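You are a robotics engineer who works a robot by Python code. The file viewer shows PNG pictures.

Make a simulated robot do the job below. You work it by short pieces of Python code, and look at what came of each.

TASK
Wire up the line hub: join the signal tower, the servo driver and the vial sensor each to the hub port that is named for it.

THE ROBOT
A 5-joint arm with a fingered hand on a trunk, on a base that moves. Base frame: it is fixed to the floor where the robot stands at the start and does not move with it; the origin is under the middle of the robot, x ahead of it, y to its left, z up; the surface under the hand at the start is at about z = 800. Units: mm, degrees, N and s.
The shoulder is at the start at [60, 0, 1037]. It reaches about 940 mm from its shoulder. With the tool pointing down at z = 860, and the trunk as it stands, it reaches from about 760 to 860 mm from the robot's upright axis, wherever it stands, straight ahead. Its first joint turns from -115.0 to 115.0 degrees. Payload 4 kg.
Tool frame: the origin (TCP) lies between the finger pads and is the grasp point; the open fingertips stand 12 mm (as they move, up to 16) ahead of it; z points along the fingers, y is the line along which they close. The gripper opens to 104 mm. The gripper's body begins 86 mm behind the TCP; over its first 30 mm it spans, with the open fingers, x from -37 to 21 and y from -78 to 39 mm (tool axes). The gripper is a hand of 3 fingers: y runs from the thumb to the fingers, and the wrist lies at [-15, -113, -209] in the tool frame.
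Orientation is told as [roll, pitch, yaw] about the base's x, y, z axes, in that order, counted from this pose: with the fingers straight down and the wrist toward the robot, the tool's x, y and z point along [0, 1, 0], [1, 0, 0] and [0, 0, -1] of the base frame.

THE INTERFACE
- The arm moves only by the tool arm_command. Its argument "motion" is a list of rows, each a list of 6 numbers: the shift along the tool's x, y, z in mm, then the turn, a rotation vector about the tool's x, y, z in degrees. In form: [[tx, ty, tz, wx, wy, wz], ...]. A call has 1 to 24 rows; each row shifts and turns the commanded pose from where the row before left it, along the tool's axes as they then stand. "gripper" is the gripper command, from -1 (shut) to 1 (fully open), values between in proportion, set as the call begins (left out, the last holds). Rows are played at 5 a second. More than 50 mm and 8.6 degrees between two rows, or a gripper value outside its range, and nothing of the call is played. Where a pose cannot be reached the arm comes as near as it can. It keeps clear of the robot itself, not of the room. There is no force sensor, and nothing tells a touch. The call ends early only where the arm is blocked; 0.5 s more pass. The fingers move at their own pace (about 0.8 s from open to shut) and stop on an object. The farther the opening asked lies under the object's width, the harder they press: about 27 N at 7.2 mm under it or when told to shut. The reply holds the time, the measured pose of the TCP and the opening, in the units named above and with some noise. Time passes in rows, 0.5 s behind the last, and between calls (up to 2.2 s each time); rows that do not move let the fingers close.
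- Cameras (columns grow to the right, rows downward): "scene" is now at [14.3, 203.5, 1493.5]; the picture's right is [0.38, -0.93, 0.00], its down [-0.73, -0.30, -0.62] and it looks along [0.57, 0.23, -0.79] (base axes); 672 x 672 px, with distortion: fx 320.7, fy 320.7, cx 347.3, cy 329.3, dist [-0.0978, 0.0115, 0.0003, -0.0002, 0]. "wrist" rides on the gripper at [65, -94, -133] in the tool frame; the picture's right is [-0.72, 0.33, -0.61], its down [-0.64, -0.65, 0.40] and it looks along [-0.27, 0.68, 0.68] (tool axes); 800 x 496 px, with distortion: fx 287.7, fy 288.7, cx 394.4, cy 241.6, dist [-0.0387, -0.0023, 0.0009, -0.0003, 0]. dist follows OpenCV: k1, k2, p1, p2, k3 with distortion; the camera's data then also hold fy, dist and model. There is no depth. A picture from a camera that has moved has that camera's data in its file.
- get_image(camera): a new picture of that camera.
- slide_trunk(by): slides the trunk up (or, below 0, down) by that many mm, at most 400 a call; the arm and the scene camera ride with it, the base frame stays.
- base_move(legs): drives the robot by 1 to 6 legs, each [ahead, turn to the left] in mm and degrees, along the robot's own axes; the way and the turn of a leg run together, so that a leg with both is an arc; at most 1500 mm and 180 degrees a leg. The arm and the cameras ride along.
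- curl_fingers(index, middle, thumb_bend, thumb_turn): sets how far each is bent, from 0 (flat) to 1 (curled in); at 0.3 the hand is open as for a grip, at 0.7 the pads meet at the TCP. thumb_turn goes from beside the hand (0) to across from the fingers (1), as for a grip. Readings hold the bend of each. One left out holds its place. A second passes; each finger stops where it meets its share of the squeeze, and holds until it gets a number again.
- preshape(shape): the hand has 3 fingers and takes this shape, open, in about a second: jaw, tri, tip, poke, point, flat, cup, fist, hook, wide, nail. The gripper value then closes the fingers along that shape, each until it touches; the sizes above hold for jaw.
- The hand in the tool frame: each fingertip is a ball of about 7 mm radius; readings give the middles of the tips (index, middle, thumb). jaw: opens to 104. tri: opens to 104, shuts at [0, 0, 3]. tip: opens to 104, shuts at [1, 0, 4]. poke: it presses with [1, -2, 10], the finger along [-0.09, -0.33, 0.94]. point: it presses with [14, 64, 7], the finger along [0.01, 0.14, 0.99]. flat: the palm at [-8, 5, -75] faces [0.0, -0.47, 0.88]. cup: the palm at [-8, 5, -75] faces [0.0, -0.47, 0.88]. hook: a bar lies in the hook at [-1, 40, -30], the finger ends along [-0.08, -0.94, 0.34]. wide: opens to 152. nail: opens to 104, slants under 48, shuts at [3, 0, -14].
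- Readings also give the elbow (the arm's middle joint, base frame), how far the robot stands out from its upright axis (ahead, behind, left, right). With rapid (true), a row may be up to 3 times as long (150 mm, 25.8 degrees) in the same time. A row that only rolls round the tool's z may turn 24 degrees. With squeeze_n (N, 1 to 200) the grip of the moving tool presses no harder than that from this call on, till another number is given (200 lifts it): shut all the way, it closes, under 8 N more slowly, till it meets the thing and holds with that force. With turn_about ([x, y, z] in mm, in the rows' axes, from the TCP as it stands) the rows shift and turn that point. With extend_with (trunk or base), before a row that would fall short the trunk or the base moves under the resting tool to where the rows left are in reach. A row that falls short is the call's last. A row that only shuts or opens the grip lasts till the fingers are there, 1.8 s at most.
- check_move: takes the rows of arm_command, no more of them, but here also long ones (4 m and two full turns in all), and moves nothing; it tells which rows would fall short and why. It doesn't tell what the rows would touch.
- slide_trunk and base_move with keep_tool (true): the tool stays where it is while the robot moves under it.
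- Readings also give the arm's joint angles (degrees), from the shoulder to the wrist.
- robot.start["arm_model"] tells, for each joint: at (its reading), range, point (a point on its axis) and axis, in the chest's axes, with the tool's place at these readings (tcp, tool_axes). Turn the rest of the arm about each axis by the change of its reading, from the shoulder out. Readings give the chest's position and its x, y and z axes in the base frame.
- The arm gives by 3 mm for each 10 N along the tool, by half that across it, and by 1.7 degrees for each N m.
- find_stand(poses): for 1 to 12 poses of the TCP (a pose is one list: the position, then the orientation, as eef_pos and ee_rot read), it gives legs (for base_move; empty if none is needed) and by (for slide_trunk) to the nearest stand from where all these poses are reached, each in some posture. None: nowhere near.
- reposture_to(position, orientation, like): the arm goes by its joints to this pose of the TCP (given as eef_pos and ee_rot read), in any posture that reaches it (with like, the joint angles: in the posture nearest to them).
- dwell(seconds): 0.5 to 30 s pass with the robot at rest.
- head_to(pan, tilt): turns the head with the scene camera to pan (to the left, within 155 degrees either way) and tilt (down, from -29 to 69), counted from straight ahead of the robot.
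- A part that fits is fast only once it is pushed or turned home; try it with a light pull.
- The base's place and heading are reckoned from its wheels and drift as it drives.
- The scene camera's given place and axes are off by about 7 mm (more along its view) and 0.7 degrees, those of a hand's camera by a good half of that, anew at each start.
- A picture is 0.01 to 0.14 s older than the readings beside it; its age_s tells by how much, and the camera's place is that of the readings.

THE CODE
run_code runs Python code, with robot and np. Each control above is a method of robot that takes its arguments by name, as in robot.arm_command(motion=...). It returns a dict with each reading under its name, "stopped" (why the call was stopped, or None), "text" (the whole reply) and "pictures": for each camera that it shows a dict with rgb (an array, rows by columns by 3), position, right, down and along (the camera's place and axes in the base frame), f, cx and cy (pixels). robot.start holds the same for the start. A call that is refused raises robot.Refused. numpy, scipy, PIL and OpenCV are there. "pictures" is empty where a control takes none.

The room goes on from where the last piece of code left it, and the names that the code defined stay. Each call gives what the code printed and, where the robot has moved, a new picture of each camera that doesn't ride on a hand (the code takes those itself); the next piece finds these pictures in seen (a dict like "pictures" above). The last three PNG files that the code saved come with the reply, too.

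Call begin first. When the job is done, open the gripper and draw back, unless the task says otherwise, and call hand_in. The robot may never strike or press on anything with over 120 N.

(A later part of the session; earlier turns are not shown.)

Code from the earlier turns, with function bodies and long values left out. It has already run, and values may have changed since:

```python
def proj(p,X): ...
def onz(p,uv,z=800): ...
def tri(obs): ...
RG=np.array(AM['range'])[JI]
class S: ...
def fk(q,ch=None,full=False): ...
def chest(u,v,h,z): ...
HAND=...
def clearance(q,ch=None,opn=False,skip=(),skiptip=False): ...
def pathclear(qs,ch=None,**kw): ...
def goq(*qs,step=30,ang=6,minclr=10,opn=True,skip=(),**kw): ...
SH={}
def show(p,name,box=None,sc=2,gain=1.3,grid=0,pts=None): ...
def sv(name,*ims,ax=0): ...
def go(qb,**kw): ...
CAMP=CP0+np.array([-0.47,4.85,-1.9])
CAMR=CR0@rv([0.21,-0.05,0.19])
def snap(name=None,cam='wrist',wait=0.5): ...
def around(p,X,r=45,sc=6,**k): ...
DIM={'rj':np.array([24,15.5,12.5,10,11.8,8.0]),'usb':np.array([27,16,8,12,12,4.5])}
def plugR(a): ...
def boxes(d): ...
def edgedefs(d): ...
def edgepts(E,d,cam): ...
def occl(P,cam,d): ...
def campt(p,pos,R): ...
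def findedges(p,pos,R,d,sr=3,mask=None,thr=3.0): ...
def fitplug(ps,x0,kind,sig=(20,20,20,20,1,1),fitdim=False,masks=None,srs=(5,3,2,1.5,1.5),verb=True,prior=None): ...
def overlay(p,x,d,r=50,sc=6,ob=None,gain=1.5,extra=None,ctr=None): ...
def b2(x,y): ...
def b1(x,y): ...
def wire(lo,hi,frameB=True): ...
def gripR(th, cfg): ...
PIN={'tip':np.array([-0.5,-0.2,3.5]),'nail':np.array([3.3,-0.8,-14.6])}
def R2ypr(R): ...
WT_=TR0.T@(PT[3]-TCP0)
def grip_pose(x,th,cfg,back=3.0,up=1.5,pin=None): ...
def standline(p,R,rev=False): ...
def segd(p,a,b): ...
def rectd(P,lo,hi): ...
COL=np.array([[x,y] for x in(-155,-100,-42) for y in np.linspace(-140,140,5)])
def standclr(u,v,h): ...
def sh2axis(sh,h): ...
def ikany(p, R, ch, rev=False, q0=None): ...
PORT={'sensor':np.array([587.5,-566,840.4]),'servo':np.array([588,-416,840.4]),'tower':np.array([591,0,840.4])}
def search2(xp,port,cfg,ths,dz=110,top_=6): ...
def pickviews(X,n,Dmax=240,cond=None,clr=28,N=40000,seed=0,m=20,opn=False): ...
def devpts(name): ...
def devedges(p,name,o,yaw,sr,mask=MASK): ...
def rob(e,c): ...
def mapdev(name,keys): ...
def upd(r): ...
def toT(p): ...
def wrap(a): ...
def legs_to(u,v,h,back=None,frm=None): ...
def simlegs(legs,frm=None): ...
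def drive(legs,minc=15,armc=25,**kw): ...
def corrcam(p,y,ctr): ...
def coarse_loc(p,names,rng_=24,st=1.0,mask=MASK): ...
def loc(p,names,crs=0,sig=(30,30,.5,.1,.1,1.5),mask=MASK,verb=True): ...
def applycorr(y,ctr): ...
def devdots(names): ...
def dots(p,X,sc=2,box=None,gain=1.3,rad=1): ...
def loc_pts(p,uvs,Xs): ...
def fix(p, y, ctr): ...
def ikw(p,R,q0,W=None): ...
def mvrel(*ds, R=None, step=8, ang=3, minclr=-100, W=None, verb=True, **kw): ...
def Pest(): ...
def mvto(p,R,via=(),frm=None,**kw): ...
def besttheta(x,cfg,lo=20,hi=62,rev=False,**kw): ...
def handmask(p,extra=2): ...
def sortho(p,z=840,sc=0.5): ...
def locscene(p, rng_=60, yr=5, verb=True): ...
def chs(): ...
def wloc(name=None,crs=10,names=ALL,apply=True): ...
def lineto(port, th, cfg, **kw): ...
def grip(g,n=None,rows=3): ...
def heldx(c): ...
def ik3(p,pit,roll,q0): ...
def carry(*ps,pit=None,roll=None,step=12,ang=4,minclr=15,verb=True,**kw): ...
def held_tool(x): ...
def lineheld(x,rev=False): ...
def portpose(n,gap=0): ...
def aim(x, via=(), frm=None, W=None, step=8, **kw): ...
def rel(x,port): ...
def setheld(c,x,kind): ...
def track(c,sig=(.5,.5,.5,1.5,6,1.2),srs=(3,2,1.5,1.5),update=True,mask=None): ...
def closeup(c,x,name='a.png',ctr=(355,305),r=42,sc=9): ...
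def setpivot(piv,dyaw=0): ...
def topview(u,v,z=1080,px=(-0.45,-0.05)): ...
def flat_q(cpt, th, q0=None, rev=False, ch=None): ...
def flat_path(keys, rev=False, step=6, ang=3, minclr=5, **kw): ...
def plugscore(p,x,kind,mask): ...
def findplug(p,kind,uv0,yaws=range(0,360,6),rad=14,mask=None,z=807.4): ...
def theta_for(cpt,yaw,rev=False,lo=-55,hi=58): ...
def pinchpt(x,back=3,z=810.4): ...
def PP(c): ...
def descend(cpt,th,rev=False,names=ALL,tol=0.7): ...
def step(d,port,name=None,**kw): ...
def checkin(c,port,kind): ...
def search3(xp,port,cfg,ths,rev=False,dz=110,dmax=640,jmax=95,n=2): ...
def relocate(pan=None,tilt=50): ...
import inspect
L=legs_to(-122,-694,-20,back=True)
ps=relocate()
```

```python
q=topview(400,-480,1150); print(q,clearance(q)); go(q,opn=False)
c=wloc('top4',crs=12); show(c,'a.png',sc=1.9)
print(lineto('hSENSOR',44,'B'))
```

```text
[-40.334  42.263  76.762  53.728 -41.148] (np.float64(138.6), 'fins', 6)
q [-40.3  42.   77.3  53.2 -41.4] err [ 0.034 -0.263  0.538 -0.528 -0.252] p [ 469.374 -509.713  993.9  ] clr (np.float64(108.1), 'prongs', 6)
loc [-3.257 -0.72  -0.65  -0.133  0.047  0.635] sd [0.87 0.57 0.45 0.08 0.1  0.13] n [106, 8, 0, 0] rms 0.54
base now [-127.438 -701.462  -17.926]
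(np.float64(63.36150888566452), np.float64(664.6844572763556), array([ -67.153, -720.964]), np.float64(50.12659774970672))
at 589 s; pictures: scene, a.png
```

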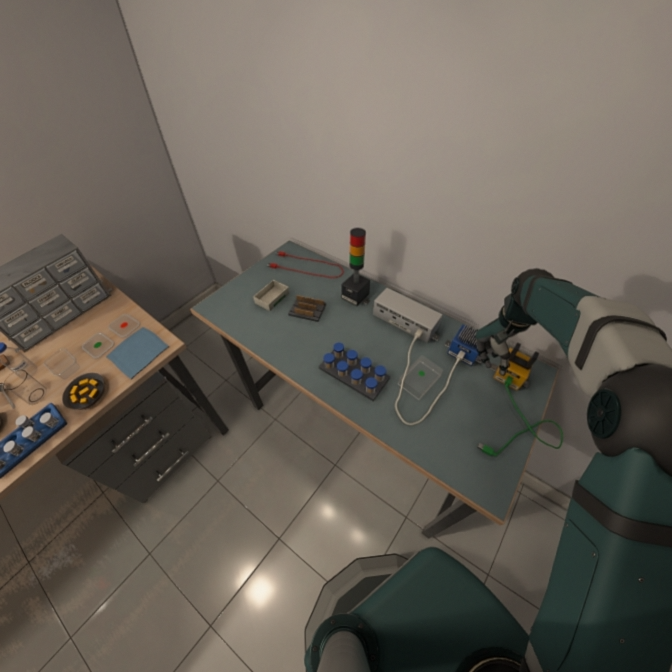

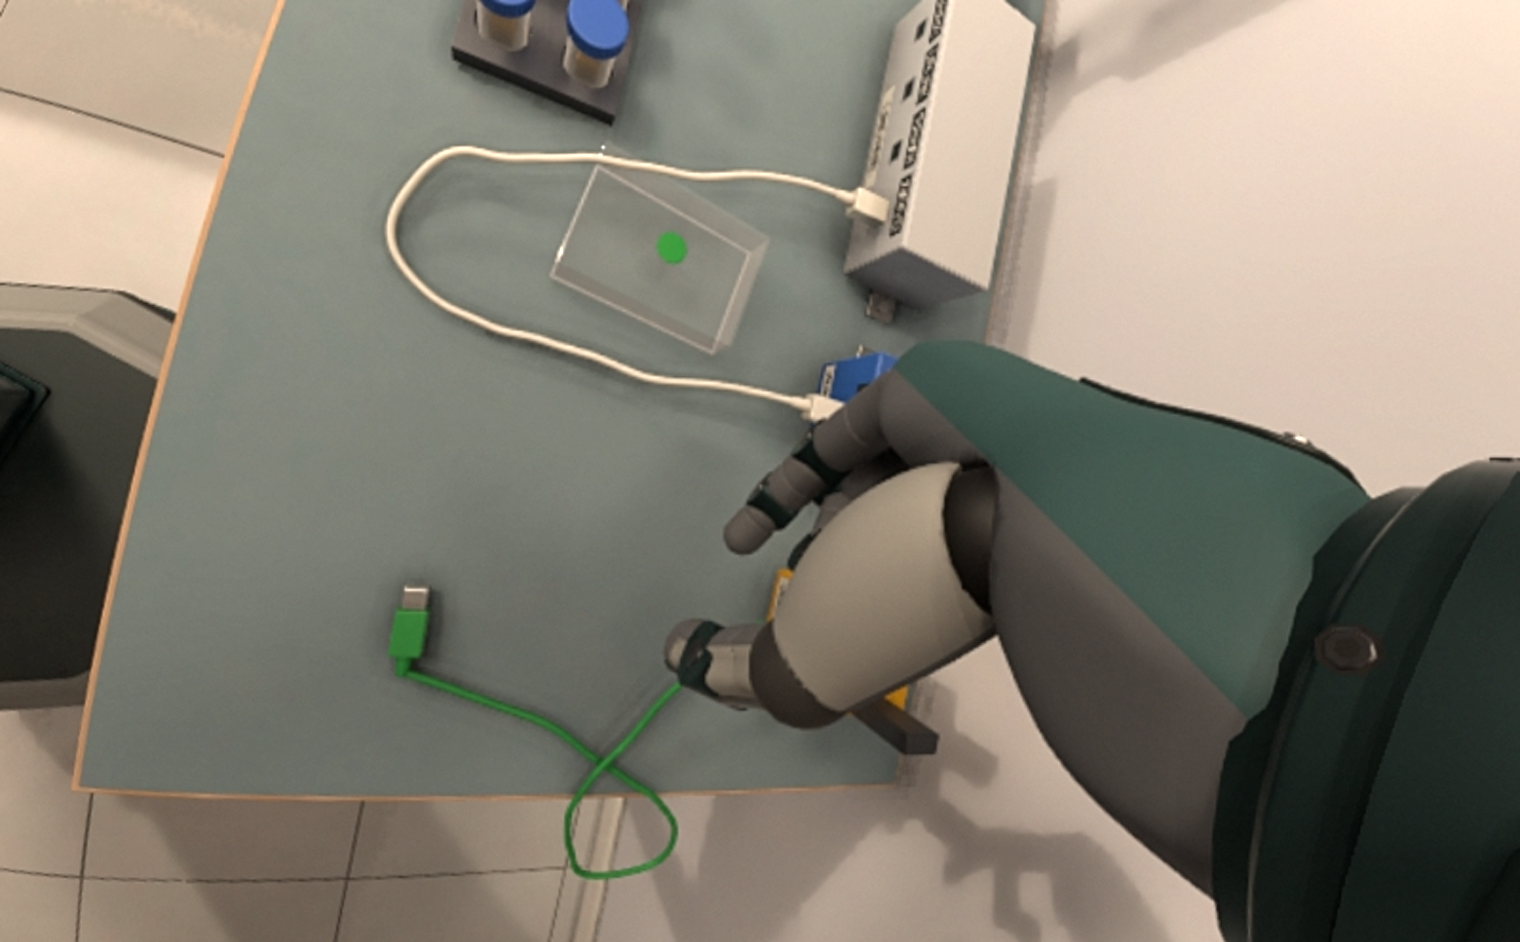

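```python
mvrel([-60,20,20],step=20)
drive([[63,0]])
p_,R_=grip_pose(portpose('hSENSOR',40),44,'B'); ch=(S.cp,S.cR)
q1,e,er=ikany(p_+[-20,-10,70],R_,ch); print(q1,e,er,clearance(q1))
go(q1,opn=False)
c=wloc('dryB1',crs=8); show(c,'a.png',sc=1.9,pts=proj(c,np.array(list(PORT.values()))))
```

```text
mv [-60.  20.  20.] rot err [0.5 0.2 0.1] clr (np.float64(155.2), 'fins', 6) p [ 409.54  -489.432 1015.9  ] gap 29.8
legs [[63.0, 0.0]] base clr 50 arm clr (np.float64(155.6), 'fins', 6)
stopped None base [ -65.193 -721.909  -17.918] want [ -67.335 -720.734  -17.926]
[-68.367  62.404  66.798  -4.185 -56.529] 0.0013601913320428383 [0.902 1.085 1.876] (np.float64(79.7), 'hub', 0)
q [-68.4  62.6  66.6  -4.2 -56.4] err [-0.033  0.196 -0.198 -0.015  0.129] p [ 508.772 -140.973  913.2  ] clr (np.float64(72.2), 'hub', 0)
loc [ 0.275 -2.384  0.034  0.035 -0.019 -0.045] sd [0.23 0.16 0.15 0.05 0.09 0.08] n [214, 0, 0, 66] rms 0.38
base now [ -67.007 -720.938  -17.964]
at 595 s; pictures: scene, a.png
```

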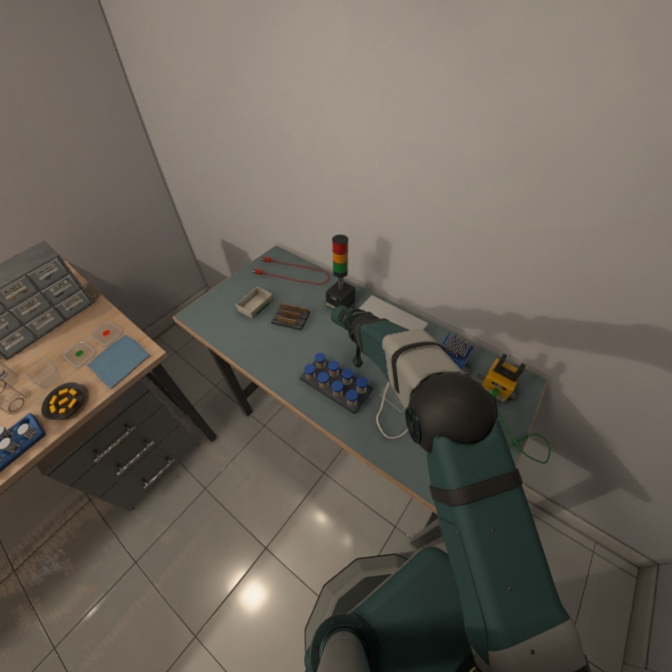

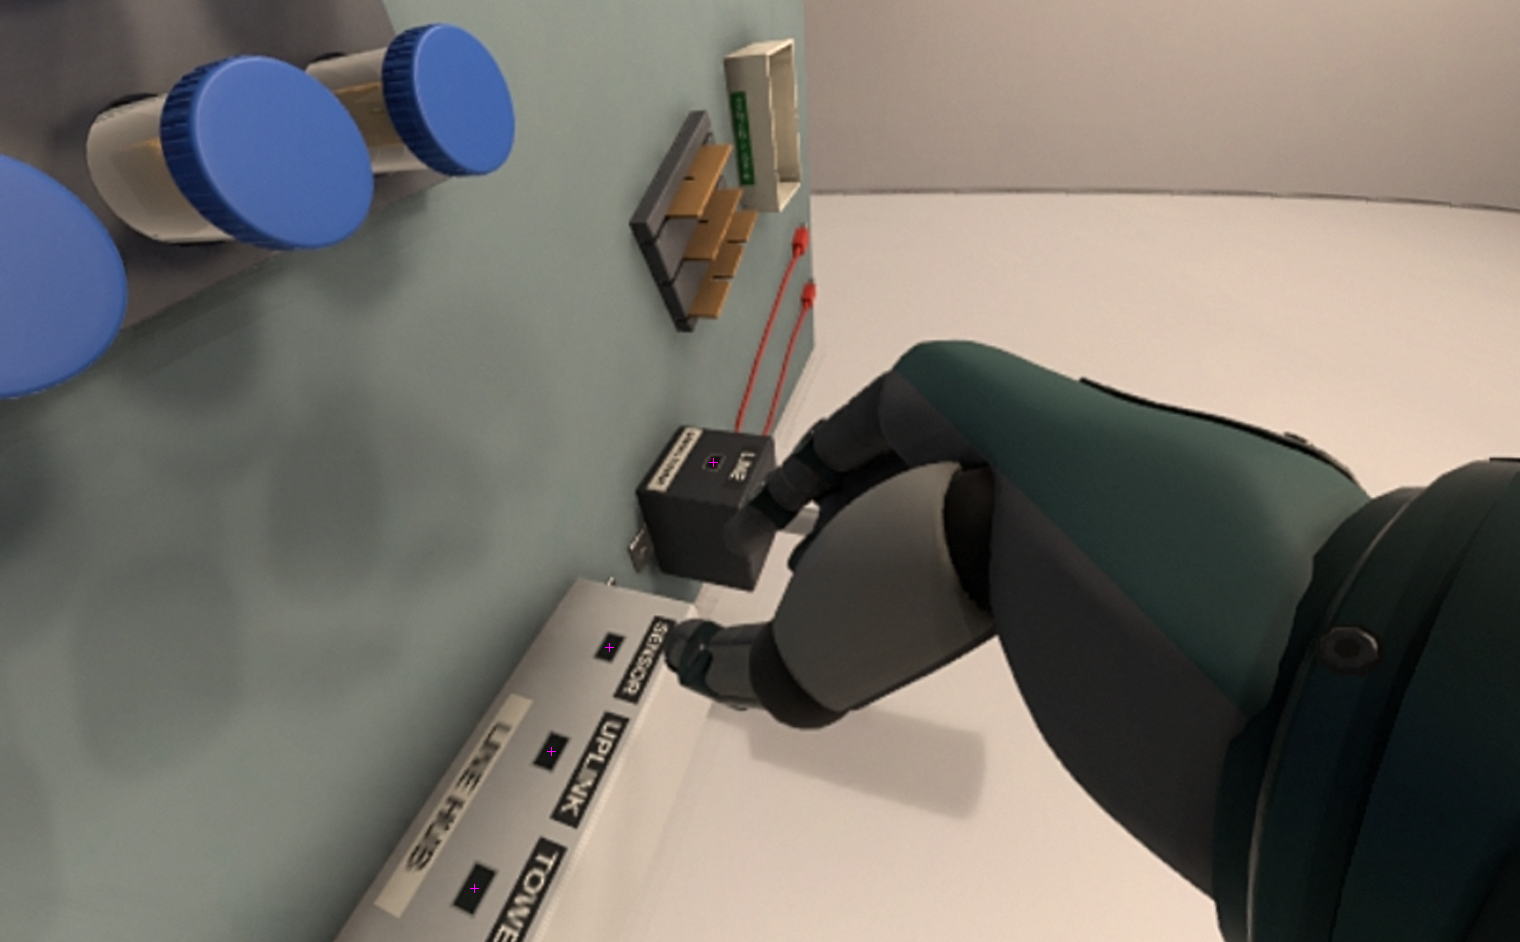

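```python
s=snap('s4','scene',wait=0)
cam=S.p+S.R@CAMP; uv=proj(s,cam)[0]; d=(cam-s['position'])@s['along']; print(uv,d,'px per 24mm',24*320/d)
a=show(s,None,(uv[0]-40,uv[1]-55,uv[0]+50,uv[1]+35),sc=9,gain=1.8,pts=[uv],grid=10)
mvrel([0,-60,50],step=15)
c2=wloc('dryB2',crs=4)
sv('a.png',a); show(c2,'b.png',box=(0,0,400,300),sc=3.5,grid=20); show(SH['dryB1'],'c.png',box=(0,0,400,300),sc=3.5,grid=20)
```

```text
[354.875 355.496] 782.6098312248924 px per 24mm 9.81331909411327
mv [  0. -60.  50.] rot err [-0.9 -1.  -1.9] clr (np.float64(88.9), 'vials', 13) p [ 507.808 -204.127  962.8  ] gap 29.7
loc [ 0.246  0.744  0.294  0.061 -0.033 -0.018] sd [0.29 0.22 0.19 0.06 0.09 0.09] n [276, 0, 0, 53] rms 0.34
base now [ -66.947 -720.149  -17.982]
at 597 s; pictures: scene, a.png, b.png, c.png
```

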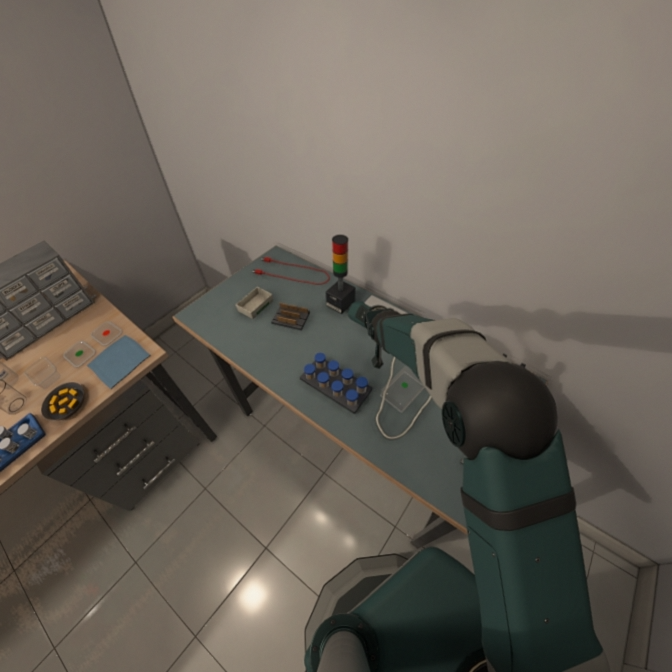

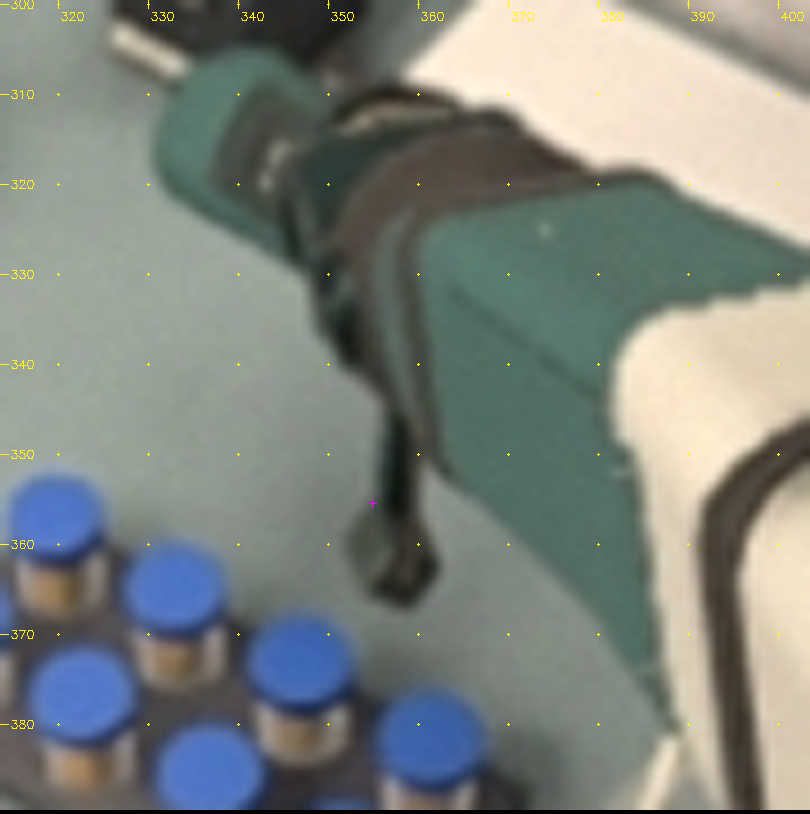

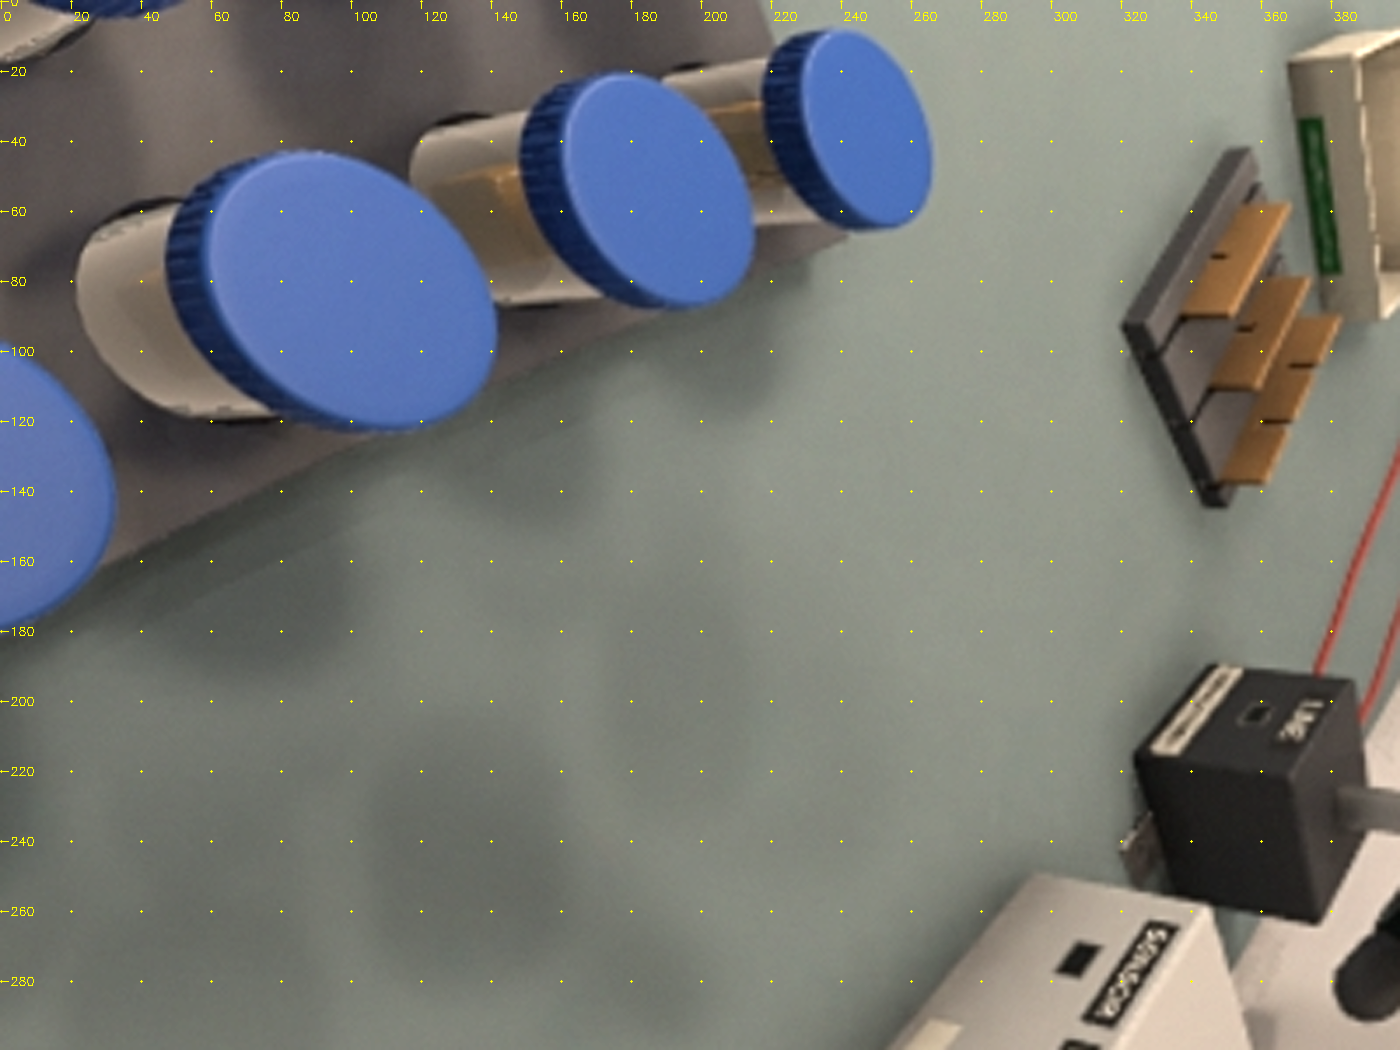

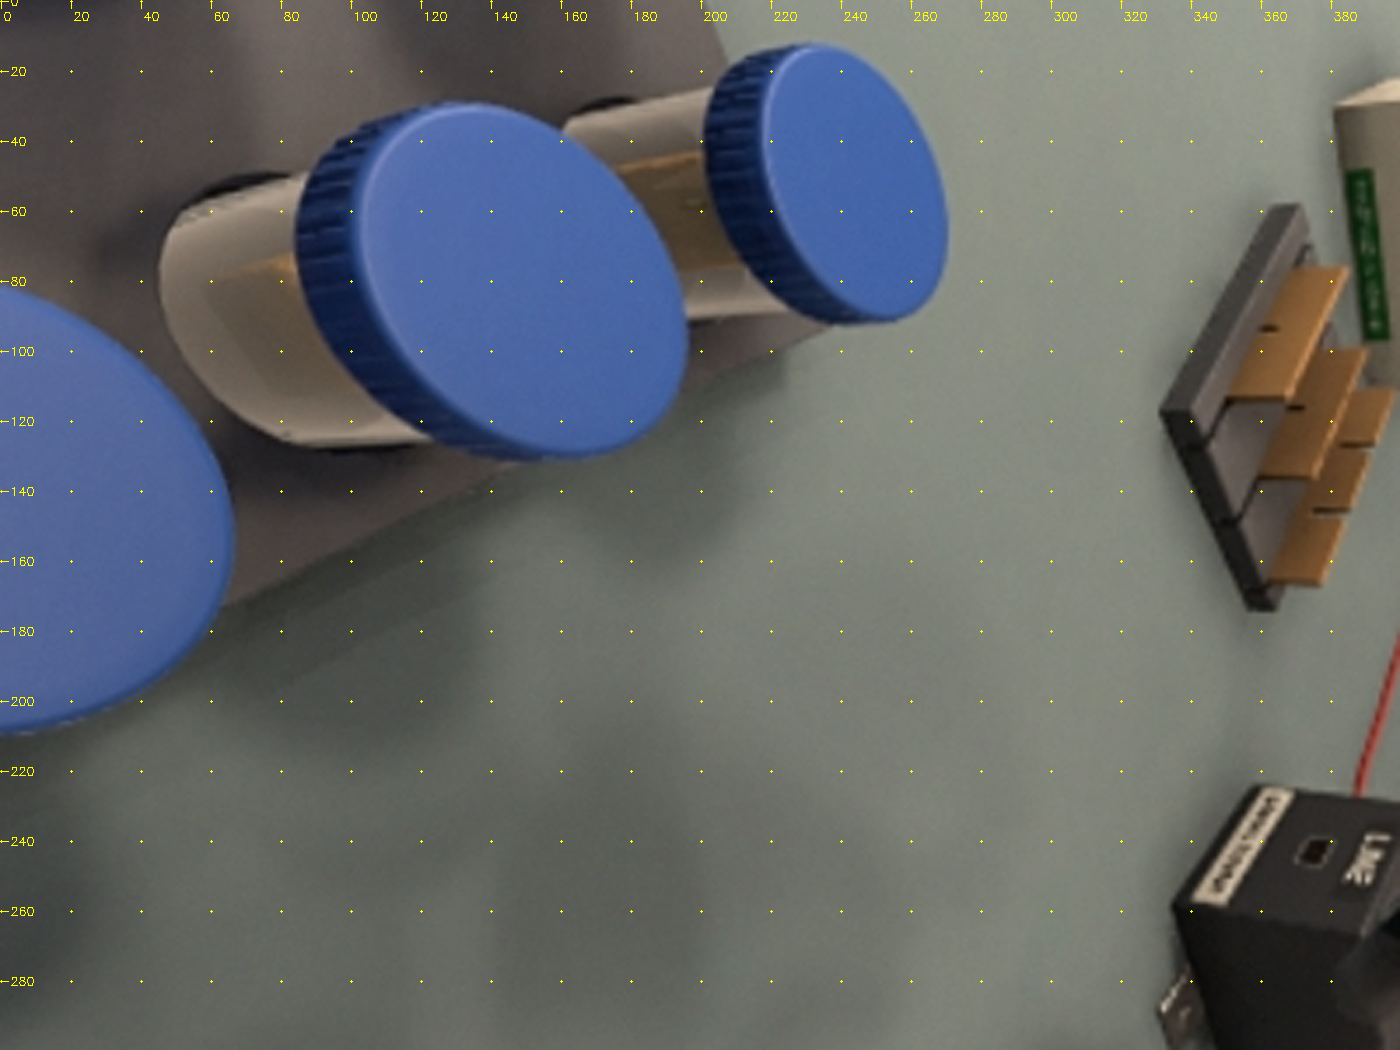

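```python
for a,b in (((187,54),(147,80)),((246.5,36),(243.5,52))):
    print(tri([(SH['dryB2'],a),(SH['dryB1'],b)]))
for a in ((246.5,36),(187,54),(99,83),(-15,142)): print(onz(SH['dryB2'],a,858).round())
for th in (42,44):
  for g in (0,16,30):
    p_,R_=grip_pose(portpose('hSENSOR',g),th,'B'); print(th,g,(p_+R_@CAMP).round(),(p_+R_@(CAMP-13*CAMR[:,2])).round())
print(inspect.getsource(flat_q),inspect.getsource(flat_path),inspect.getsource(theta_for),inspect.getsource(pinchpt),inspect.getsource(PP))
```

```text
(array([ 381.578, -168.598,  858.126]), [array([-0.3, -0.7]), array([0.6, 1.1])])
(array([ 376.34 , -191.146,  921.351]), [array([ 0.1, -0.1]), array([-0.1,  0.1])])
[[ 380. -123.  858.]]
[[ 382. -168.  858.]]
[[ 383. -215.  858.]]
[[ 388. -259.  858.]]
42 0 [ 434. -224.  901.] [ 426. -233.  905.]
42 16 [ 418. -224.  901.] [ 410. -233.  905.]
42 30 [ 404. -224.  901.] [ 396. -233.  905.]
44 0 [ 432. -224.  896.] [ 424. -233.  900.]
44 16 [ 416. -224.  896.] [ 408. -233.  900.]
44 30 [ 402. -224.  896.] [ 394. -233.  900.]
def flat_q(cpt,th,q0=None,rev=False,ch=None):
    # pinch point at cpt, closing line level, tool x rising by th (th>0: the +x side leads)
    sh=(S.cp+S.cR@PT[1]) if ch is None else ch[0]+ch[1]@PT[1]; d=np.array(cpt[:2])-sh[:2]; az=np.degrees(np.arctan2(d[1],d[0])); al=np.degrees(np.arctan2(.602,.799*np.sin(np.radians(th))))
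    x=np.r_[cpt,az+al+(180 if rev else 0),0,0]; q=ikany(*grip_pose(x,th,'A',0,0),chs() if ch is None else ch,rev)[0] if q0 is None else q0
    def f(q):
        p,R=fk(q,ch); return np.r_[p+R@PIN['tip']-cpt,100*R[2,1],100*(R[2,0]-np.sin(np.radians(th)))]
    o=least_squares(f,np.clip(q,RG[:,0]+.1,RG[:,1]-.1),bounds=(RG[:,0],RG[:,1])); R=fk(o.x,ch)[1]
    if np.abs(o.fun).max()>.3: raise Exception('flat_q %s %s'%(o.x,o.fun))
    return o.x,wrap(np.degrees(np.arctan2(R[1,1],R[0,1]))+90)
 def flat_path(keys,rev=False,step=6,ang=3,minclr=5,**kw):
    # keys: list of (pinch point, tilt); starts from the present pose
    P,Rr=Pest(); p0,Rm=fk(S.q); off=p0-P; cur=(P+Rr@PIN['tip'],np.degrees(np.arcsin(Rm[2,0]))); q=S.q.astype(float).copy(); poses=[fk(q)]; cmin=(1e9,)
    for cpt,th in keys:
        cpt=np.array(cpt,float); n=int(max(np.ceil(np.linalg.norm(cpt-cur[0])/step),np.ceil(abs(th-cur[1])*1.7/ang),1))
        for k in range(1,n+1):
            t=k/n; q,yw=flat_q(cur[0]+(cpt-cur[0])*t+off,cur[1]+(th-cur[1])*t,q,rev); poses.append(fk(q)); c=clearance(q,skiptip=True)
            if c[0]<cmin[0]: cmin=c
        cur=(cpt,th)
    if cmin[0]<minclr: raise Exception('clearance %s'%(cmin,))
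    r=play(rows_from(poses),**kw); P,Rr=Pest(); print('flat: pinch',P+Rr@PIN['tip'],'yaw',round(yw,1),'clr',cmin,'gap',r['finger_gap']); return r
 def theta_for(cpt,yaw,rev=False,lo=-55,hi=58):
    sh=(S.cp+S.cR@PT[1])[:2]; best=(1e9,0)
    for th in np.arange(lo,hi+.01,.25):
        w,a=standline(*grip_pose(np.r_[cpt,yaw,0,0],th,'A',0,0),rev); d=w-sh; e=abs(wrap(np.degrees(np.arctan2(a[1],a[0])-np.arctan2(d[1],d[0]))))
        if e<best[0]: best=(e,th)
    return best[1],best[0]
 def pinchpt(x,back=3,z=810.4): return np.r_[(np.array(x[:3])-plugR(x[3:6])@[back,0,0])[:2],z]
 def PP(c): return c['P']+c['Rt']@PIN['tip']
at 597 s; pictures: none, as the robot has not moved
```

```python
c=SH['top4']; uv0=onz(c,[409/1.9,632/1.9],807.4)[0]; xg1=findplug(c,'g',uv0[:2],rad=8)
cpt=pinchpt(xg1,back=1.5,z=809.7); th,e=theta_for(cpt,xg1[3]+180,True); print(cpt,th,e)
for cc,t in ((cpt,th),([345,-600,809.7],-15),([322,-603,809.7],-43),([330,-620,809.7],-43)):
    q,yw=flat_q(np.array(cc,float),t,rev=True); p_,R_=fk(q); print(q.round(),wrap(yw+180),clearance(q,skiptip=True),(p_+R_@CAMP).round())
qh,_=flat_q(cpt+[0,0,90],th,rev=True); print(qh,S.q)
```

```text
plug [ 371.436 -598.759  807.387  273.317   -0.068   -0.167] sd [0.07  0.148 0.199 0.453 0.295 0.286]  n [114] rms 0.68
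[ 371.349 -597.261  809.7  ] -55.0 86.63736719233333
[-34.  78.  60. 105. 113.] 153.64897636204682 (np.float64(-24.4), 'prongs', 'fore') [ 545. -584.  836.]
[-39.  55.  97.  68. 156.] 129.99370496592462 (np.float64(32.9), 'table', 6) [ 476. -618.  926.]
[-36.  64.  86.  85. 123.] 150.58817133945155 (np.float64(24.7), 'table', 6) [ 489. -595.  867.]
[-33.  64.  86.  85. 123.] 147.61686995475475 (np.float64(24.7), 'table', 6) [ 497. -620.  867.]
[-34.247  65.378  68.796 108.549 112.856] [-65.6  50.2  82.1  -7.2 -58.2]
at 597 s; pictures: none, as the robot has not moved
```

```python
xg1=findplug(c,'g',uv0[:2],rad=8,yaws=range(72,120,4))
cpt=pinchpt(xg1,back=1.5,z=809.7); th,e=theta_for(cpt,xg1[3]+180,True); print(cpt,th,e)
q,yw=flat_q(cpt,th,rev=True); print(q.round(),wrap(yw+180),clearance(q,skiptip=True))
qh,_=flat_q(cpt+[0,0,90],th,rev=True); print(qh,clearance(qh))
qm=np.array([-45,40,70,40,60.]); print(fk(qm)[0]); go(qm,opn=False); go(qh,opn=False)
c=wloc('g1a',crs=5,apply=False); xg1=findplug(c,'g',xg1[:2],rad=8,yaws=range(80,110,4))
sv('a.png',show(c,None,sc=1.3),overlay(c,xg1,DIM['g'],r=40,sc=8)[:644],ax=1) if False else (show(c,'a.png',sc=1.6), sv('b.png',overlay(c,xg1,DIM['g'],r=40,sc=8)))
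None
```

```text
plug [ 371.456 -598.852  807.328   92.904   -0.039    0.206] sd [0.062 0.148 0.199 0.324 0.296 0.283]  n [118] rms 0.66
[ 371.532 -600.35   809.7  ] 17.0 0.059352947485649565
[ -42.   60.   87.   73. -153.] 92.96613922876702 (np.float64(31.1), 'table', 6)
[ -42.159   48.414   90.981   80.801 -153.061] (np.float64(90.7), 'table', 0)
[ 602.06  -383.885 1090.061]
q [-44.9  40.2  69.4  40.4  60.2] err [ 0.1  0.2 -0.6  0.4  0.2] p [ 603.239 -384.779 1091.2  ] clr (np.float64(91.4), 'wall', 7)
q [ -41.9   48.3   91.4   80.6 -153.3] err [ 0.259 -0.114  0.419 -0.201 -0.239] p [ 369.049 -602.729  902.6  ] clr (np.float64(89.6), 'wall', 7)
loc [0. 0. 0. 0. 0. 0.] sd [30.  30.   0.5  0.1  0.1  1.5] n [0, 0, 0, 0] rms 0.0
plug [ 371.148 -599.333  807.455   97.649   -0.068    0.011] sd [0.124 0.094 0.198 0.443 0.297 0.293]  n [91] rms 0.7
at 612 s; pictures: scene, a.png, b.png
```

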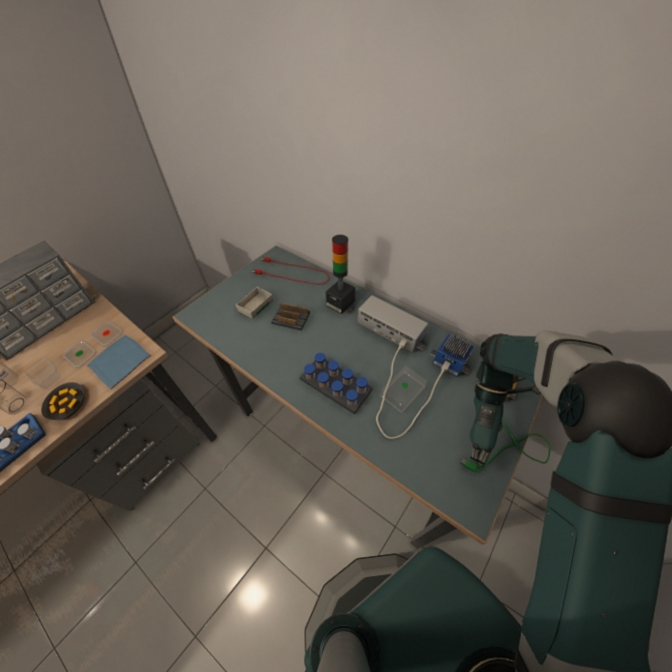

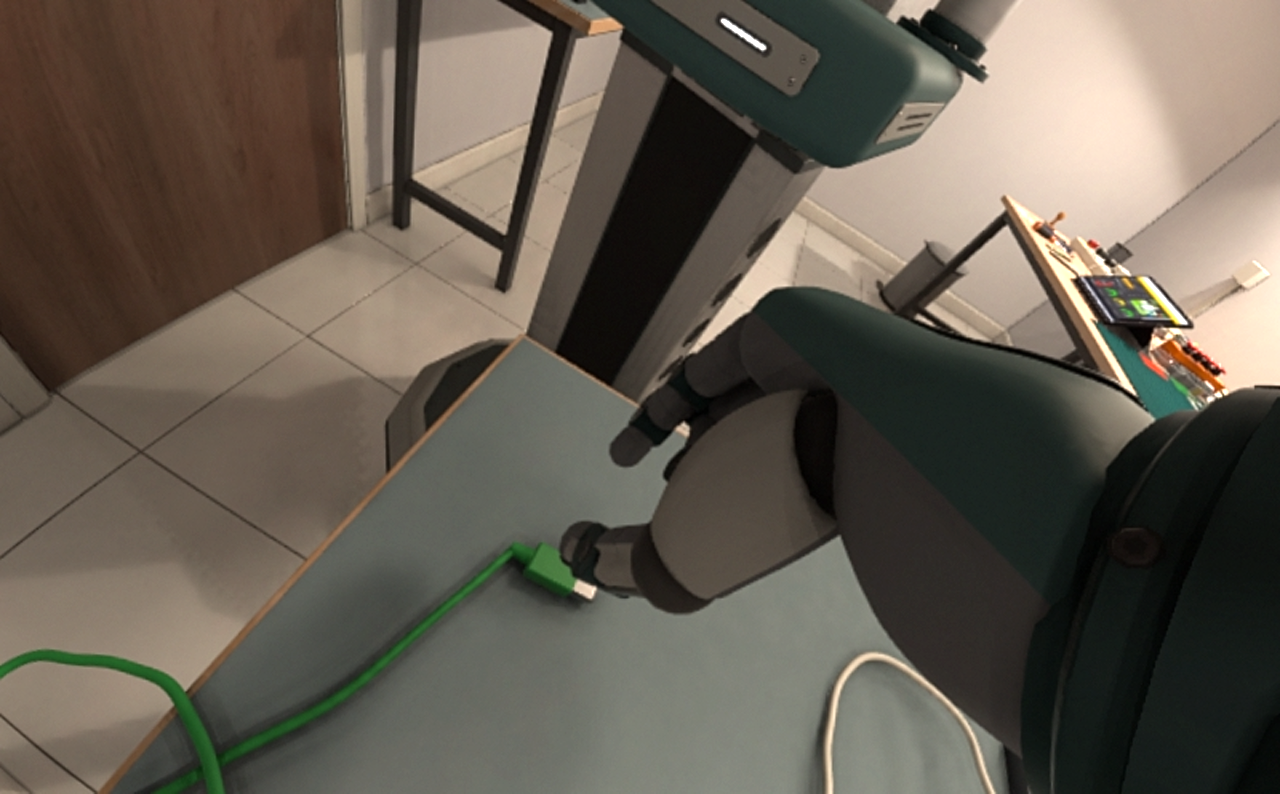

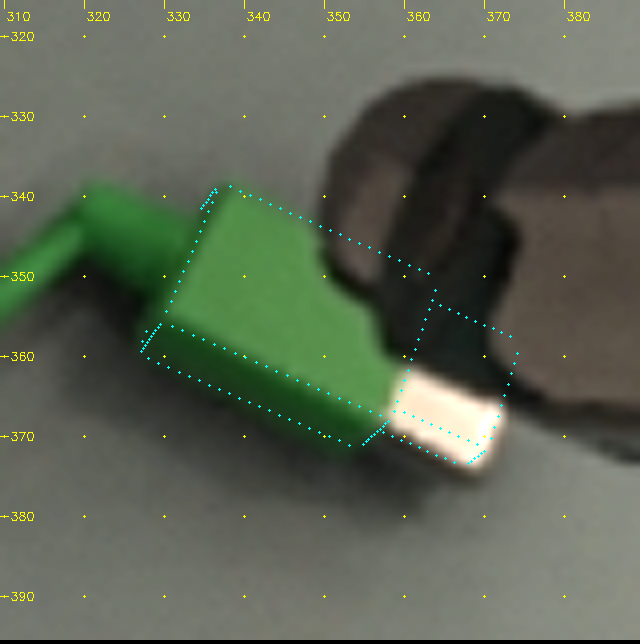

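```python
xg1[3]=95.5
Rt=Pest()[1]; tips=np.array(S.r['fingertips']); off=Rt@(tips[2]-PIN['tip']); print(off, tips)
thumb=np.array([391,-585,810.3]); cp=thumb-off; print(cp)
c=descend(cp,17,True,names=None)
flat_path([(cp+[-22,-3,0],17)],rev=True,step=3)
flat_path([(cp+[-18,-3,3],17),(cp+[-18,-3,70],17)],rev=True,step=10)
c=snap('g1b'); c['P']=c['tp']; c['Rt']=c['tR']
xg1=findplug(c,'g',[366,-600],rad=14,yaws=range(90,180,4))
show(c,'a.png',sc=1.6); sv('b.png',overlay(c,xg1,DIM['g'],r=40,sc=8))
```

```text
[21.888  0.831  1.005] [[  0.3  21.5   3.6]
 [ -9.2  -3.5 -46.2]
 [  0.1 -22.1   2.6]]
[ 369.112 -585.831  809.295]
flat: pinch [ 368.451 -586.399  826.28 ] yaw -84.9 clr (np.float64(47.3), 'table', 6) gap 29.7
at hover [  0.303   1.211 -17.1  ]
near [ 1.488 -0.366 -3.051]
down [-0.571 -0.637  0.057]
flat: pinch [ 346.671 -588.918  808.586] yaw -83.9 clr (np.float64(30.4), 'table', 6) gap 28.7
flat: pinch [ 351.696 -589.132  878.873] yaw -84.3 clr (np.float64(33.7), 'table', 6) gap 30.3
plug [ 357.844 -601.959  807.449  129.708    0.018   -0.157] sd [0.117 0.08  0.197 0.486 0.298 0.284]  n [97] rms 0.75
at 622 s; pictures: scene, a.png, b.png
```

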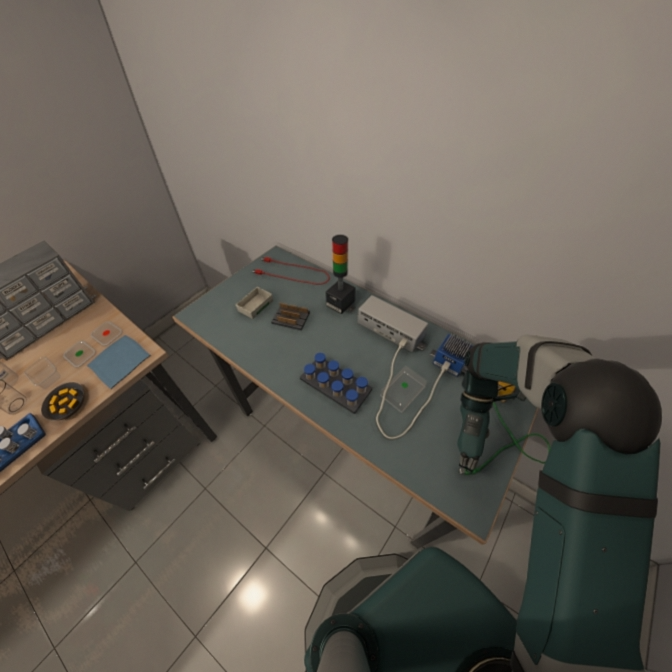

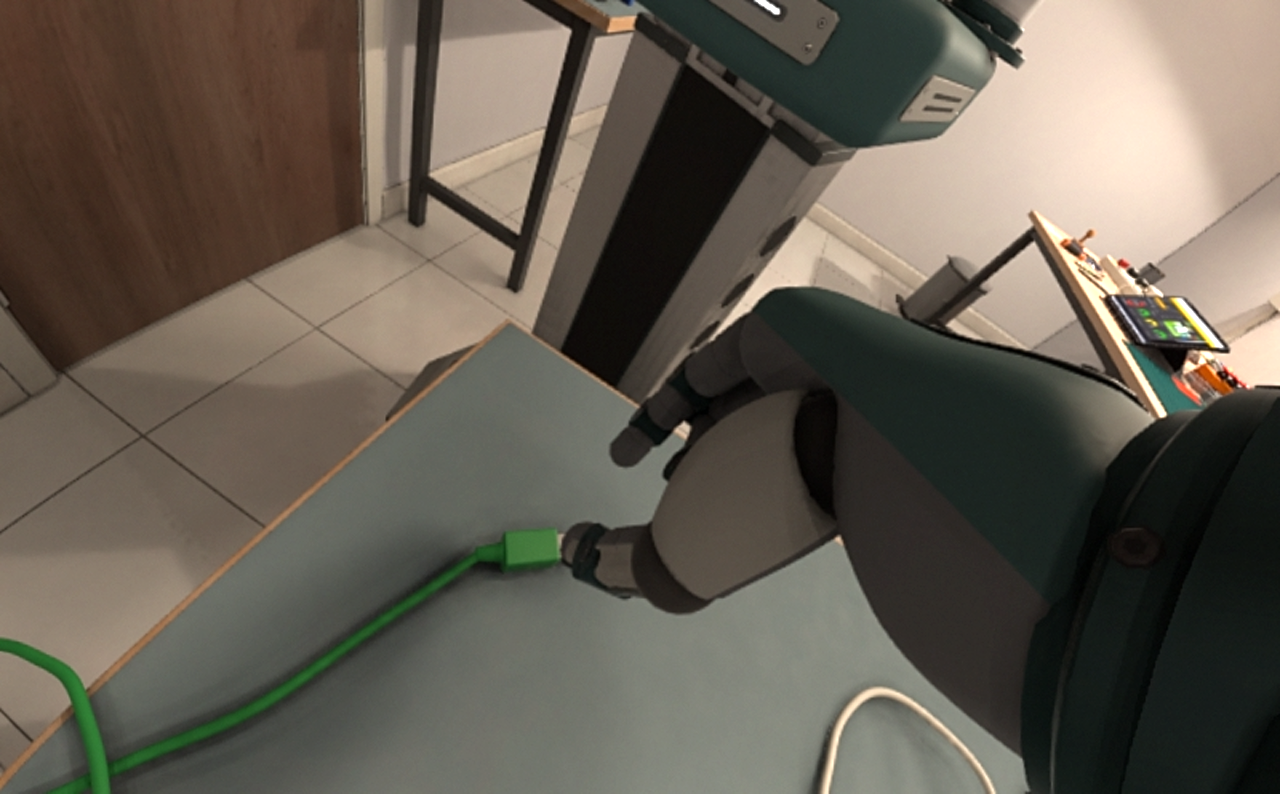

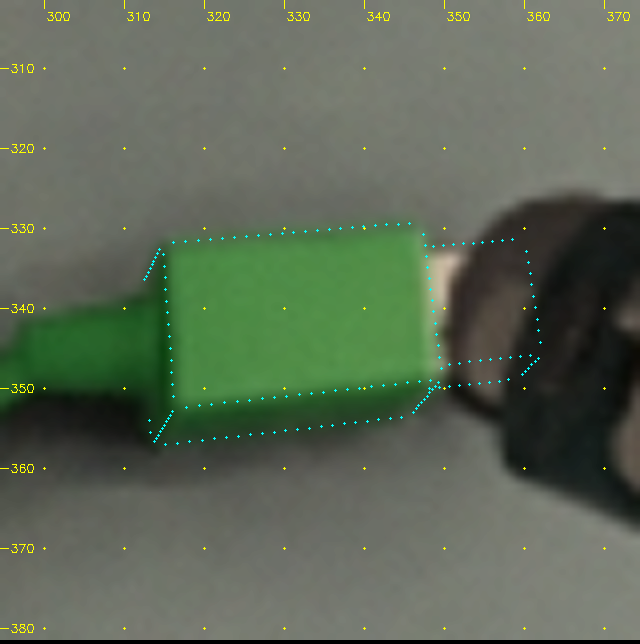

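```python
cpt=pinchpt(xg1,back=2,z=809.7); th,e=theta_for(cpt,xg1[3]+180,True); print(cpt,th,e)
qh,_=flat_q(cpt+[0,0,80],th,rev=True); print(qh,clearance(qh))
mvrel([0,0,70],step=15)
qa=S.q.copy(); qa[3]-=30; print(pathclear([S.q,qa]))
qb=qa.copy(); qb[4]=qh[4]; print(pathclear([qa,qb,qh],opn=False))
goq(qa,qb,qh,opn=False)
c=snap('g1c'); c['P']=c['tp']; c['Rt']=c['tR']
xg1=findplug(c,'g',xg1[:2],rad=8,yaws=range(110,150,4))
show(c,'a.png',sc=1.6); sv('b.png',overlay(c,xg1,DIM['g'],r=40,sc=8))
```

```text
[ 359.122 -603.498  809.7  ] -16.0 0.05396394807743832
[-37.659  45.729  96.739  77.373 154.532] (np.float64(80.4), 'table', 0)
mv [ 0.  0. 70.] rot err [ 0.  0. -0.] clr (np.float64(114.4), 'table', 6) p [ 351.623 -589.582  951.8  ] gap 30.3
(np.float64(98.8), 'table', 0)
(np.float64(78.6), 'table', 0)
q [-37.8  45.5  97.1  77.3 154.6] err [-0.141 -0.229  0.361 -0.073  0.068] p [ 357.344 -604.851  893.2  ] clr (np.float64(78.6), 'table', 0)
plug [ 358.719 -601.625  807.418  128.115    0.027   -0.085] sd [0.15  0.071 0.193 0.281 0.287 0.282]  n [158] rms 0.67
at 638 s; pictures: scene, a.png, b.png
```

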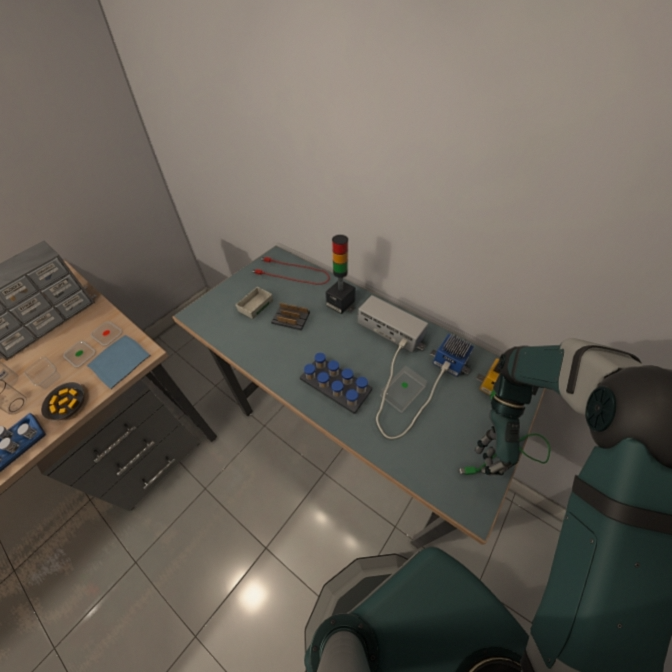

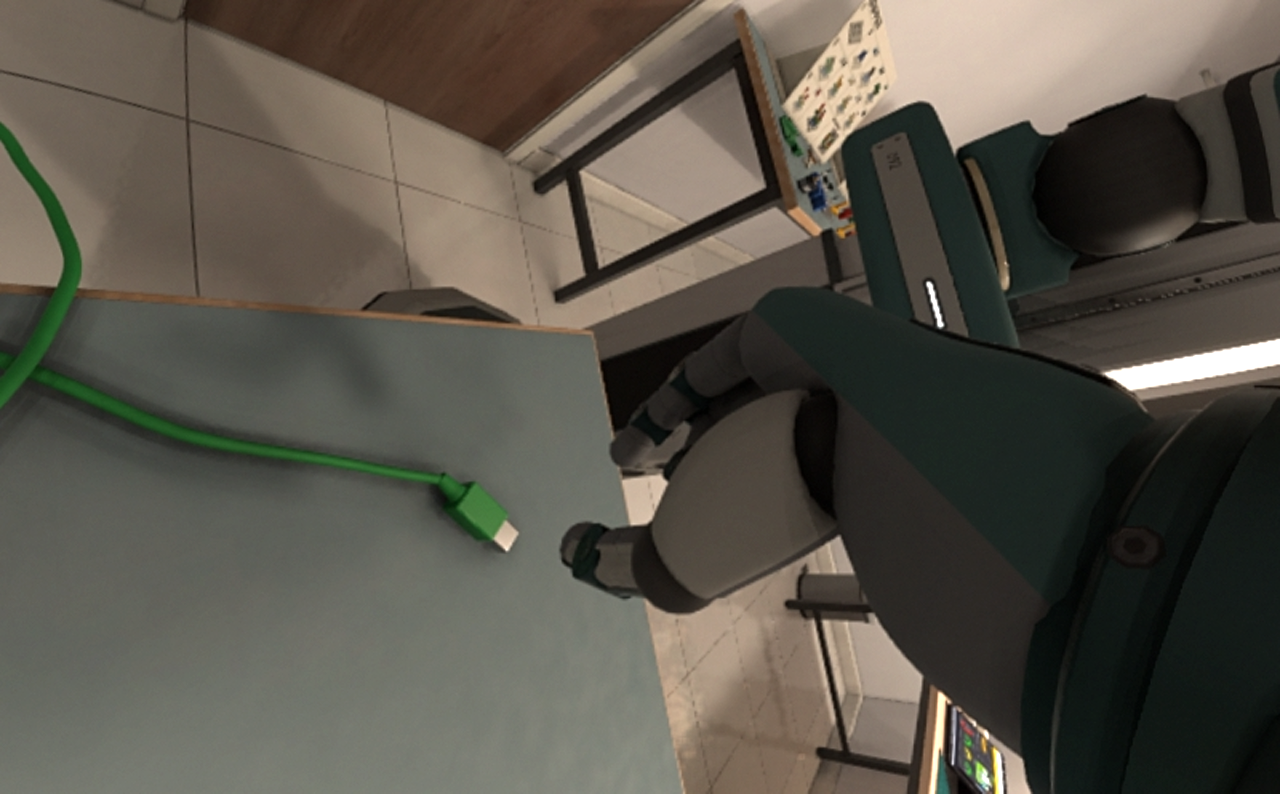

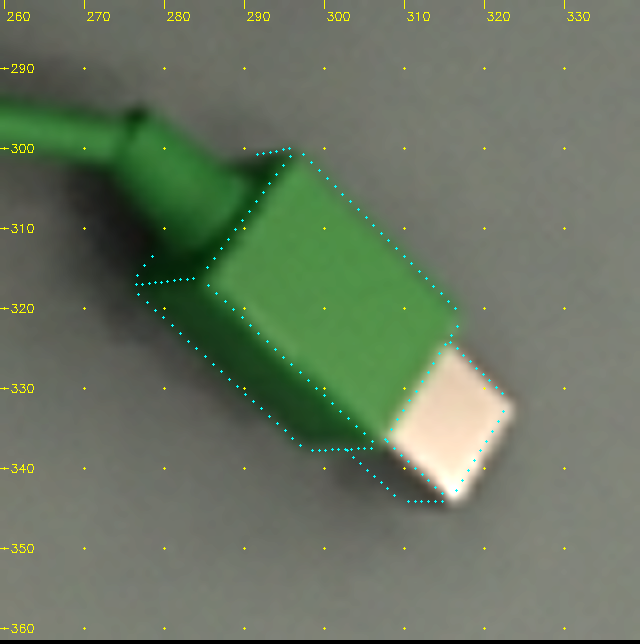

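```python
cpt=pinchpt(xg1,back=2,z=809.7); th,e=theta_for(cpt,xg1[3]+180,True); print(cpt,th,e)
c=descend(cpt,th,True,names=None)
grip(-1,6,rows=8)
c1=snap('g1d')
flat_path([([340,-602,809.7],-28),([322,-600,809.7],-43)],rev=True,step=4,ang=2.5)
c2=snap('g1e')
grip(-0.42,rows=4)
c3=snap('g1f')
bx=(320,250,440,370)
sv('a.png',*[show(k,None,bx,sc=4.3,gain=1.7) for k in (c1,c2,c3)],ax=1)
```

```text
[ 359.954 -603.198  809.7  ] -14.25 0.055475098642574494
flat: pinch [ 360.983 -604.72   825.644] yaw -52.0 clr (np.float64(49.1), 'table', 6) gap 30.3
at hover [ -1.068   2.205 -16.459]
near [-0.767 -0.439 -0.544]
down [0.544 0.366 0.691]
grip -1 6 gap 12.0 [[1.0, 12.6, 4.6], [-8.8, -2.7, -53.5], [-0.4, -14.2, 3.3]] None
flat: pinch [ 322.317 -599.38   809.903] yaw -28.8 clr (np.float64(24.5), 'table', 6) gap 12.2
grip -0.42 None gap 29.2 [[0.1, 21.7, 5.1], [-9.0, -3.9, -48.2], [0.5, -22.8, 3.2]] None
at 653 s; pictures: scene, a.png
```

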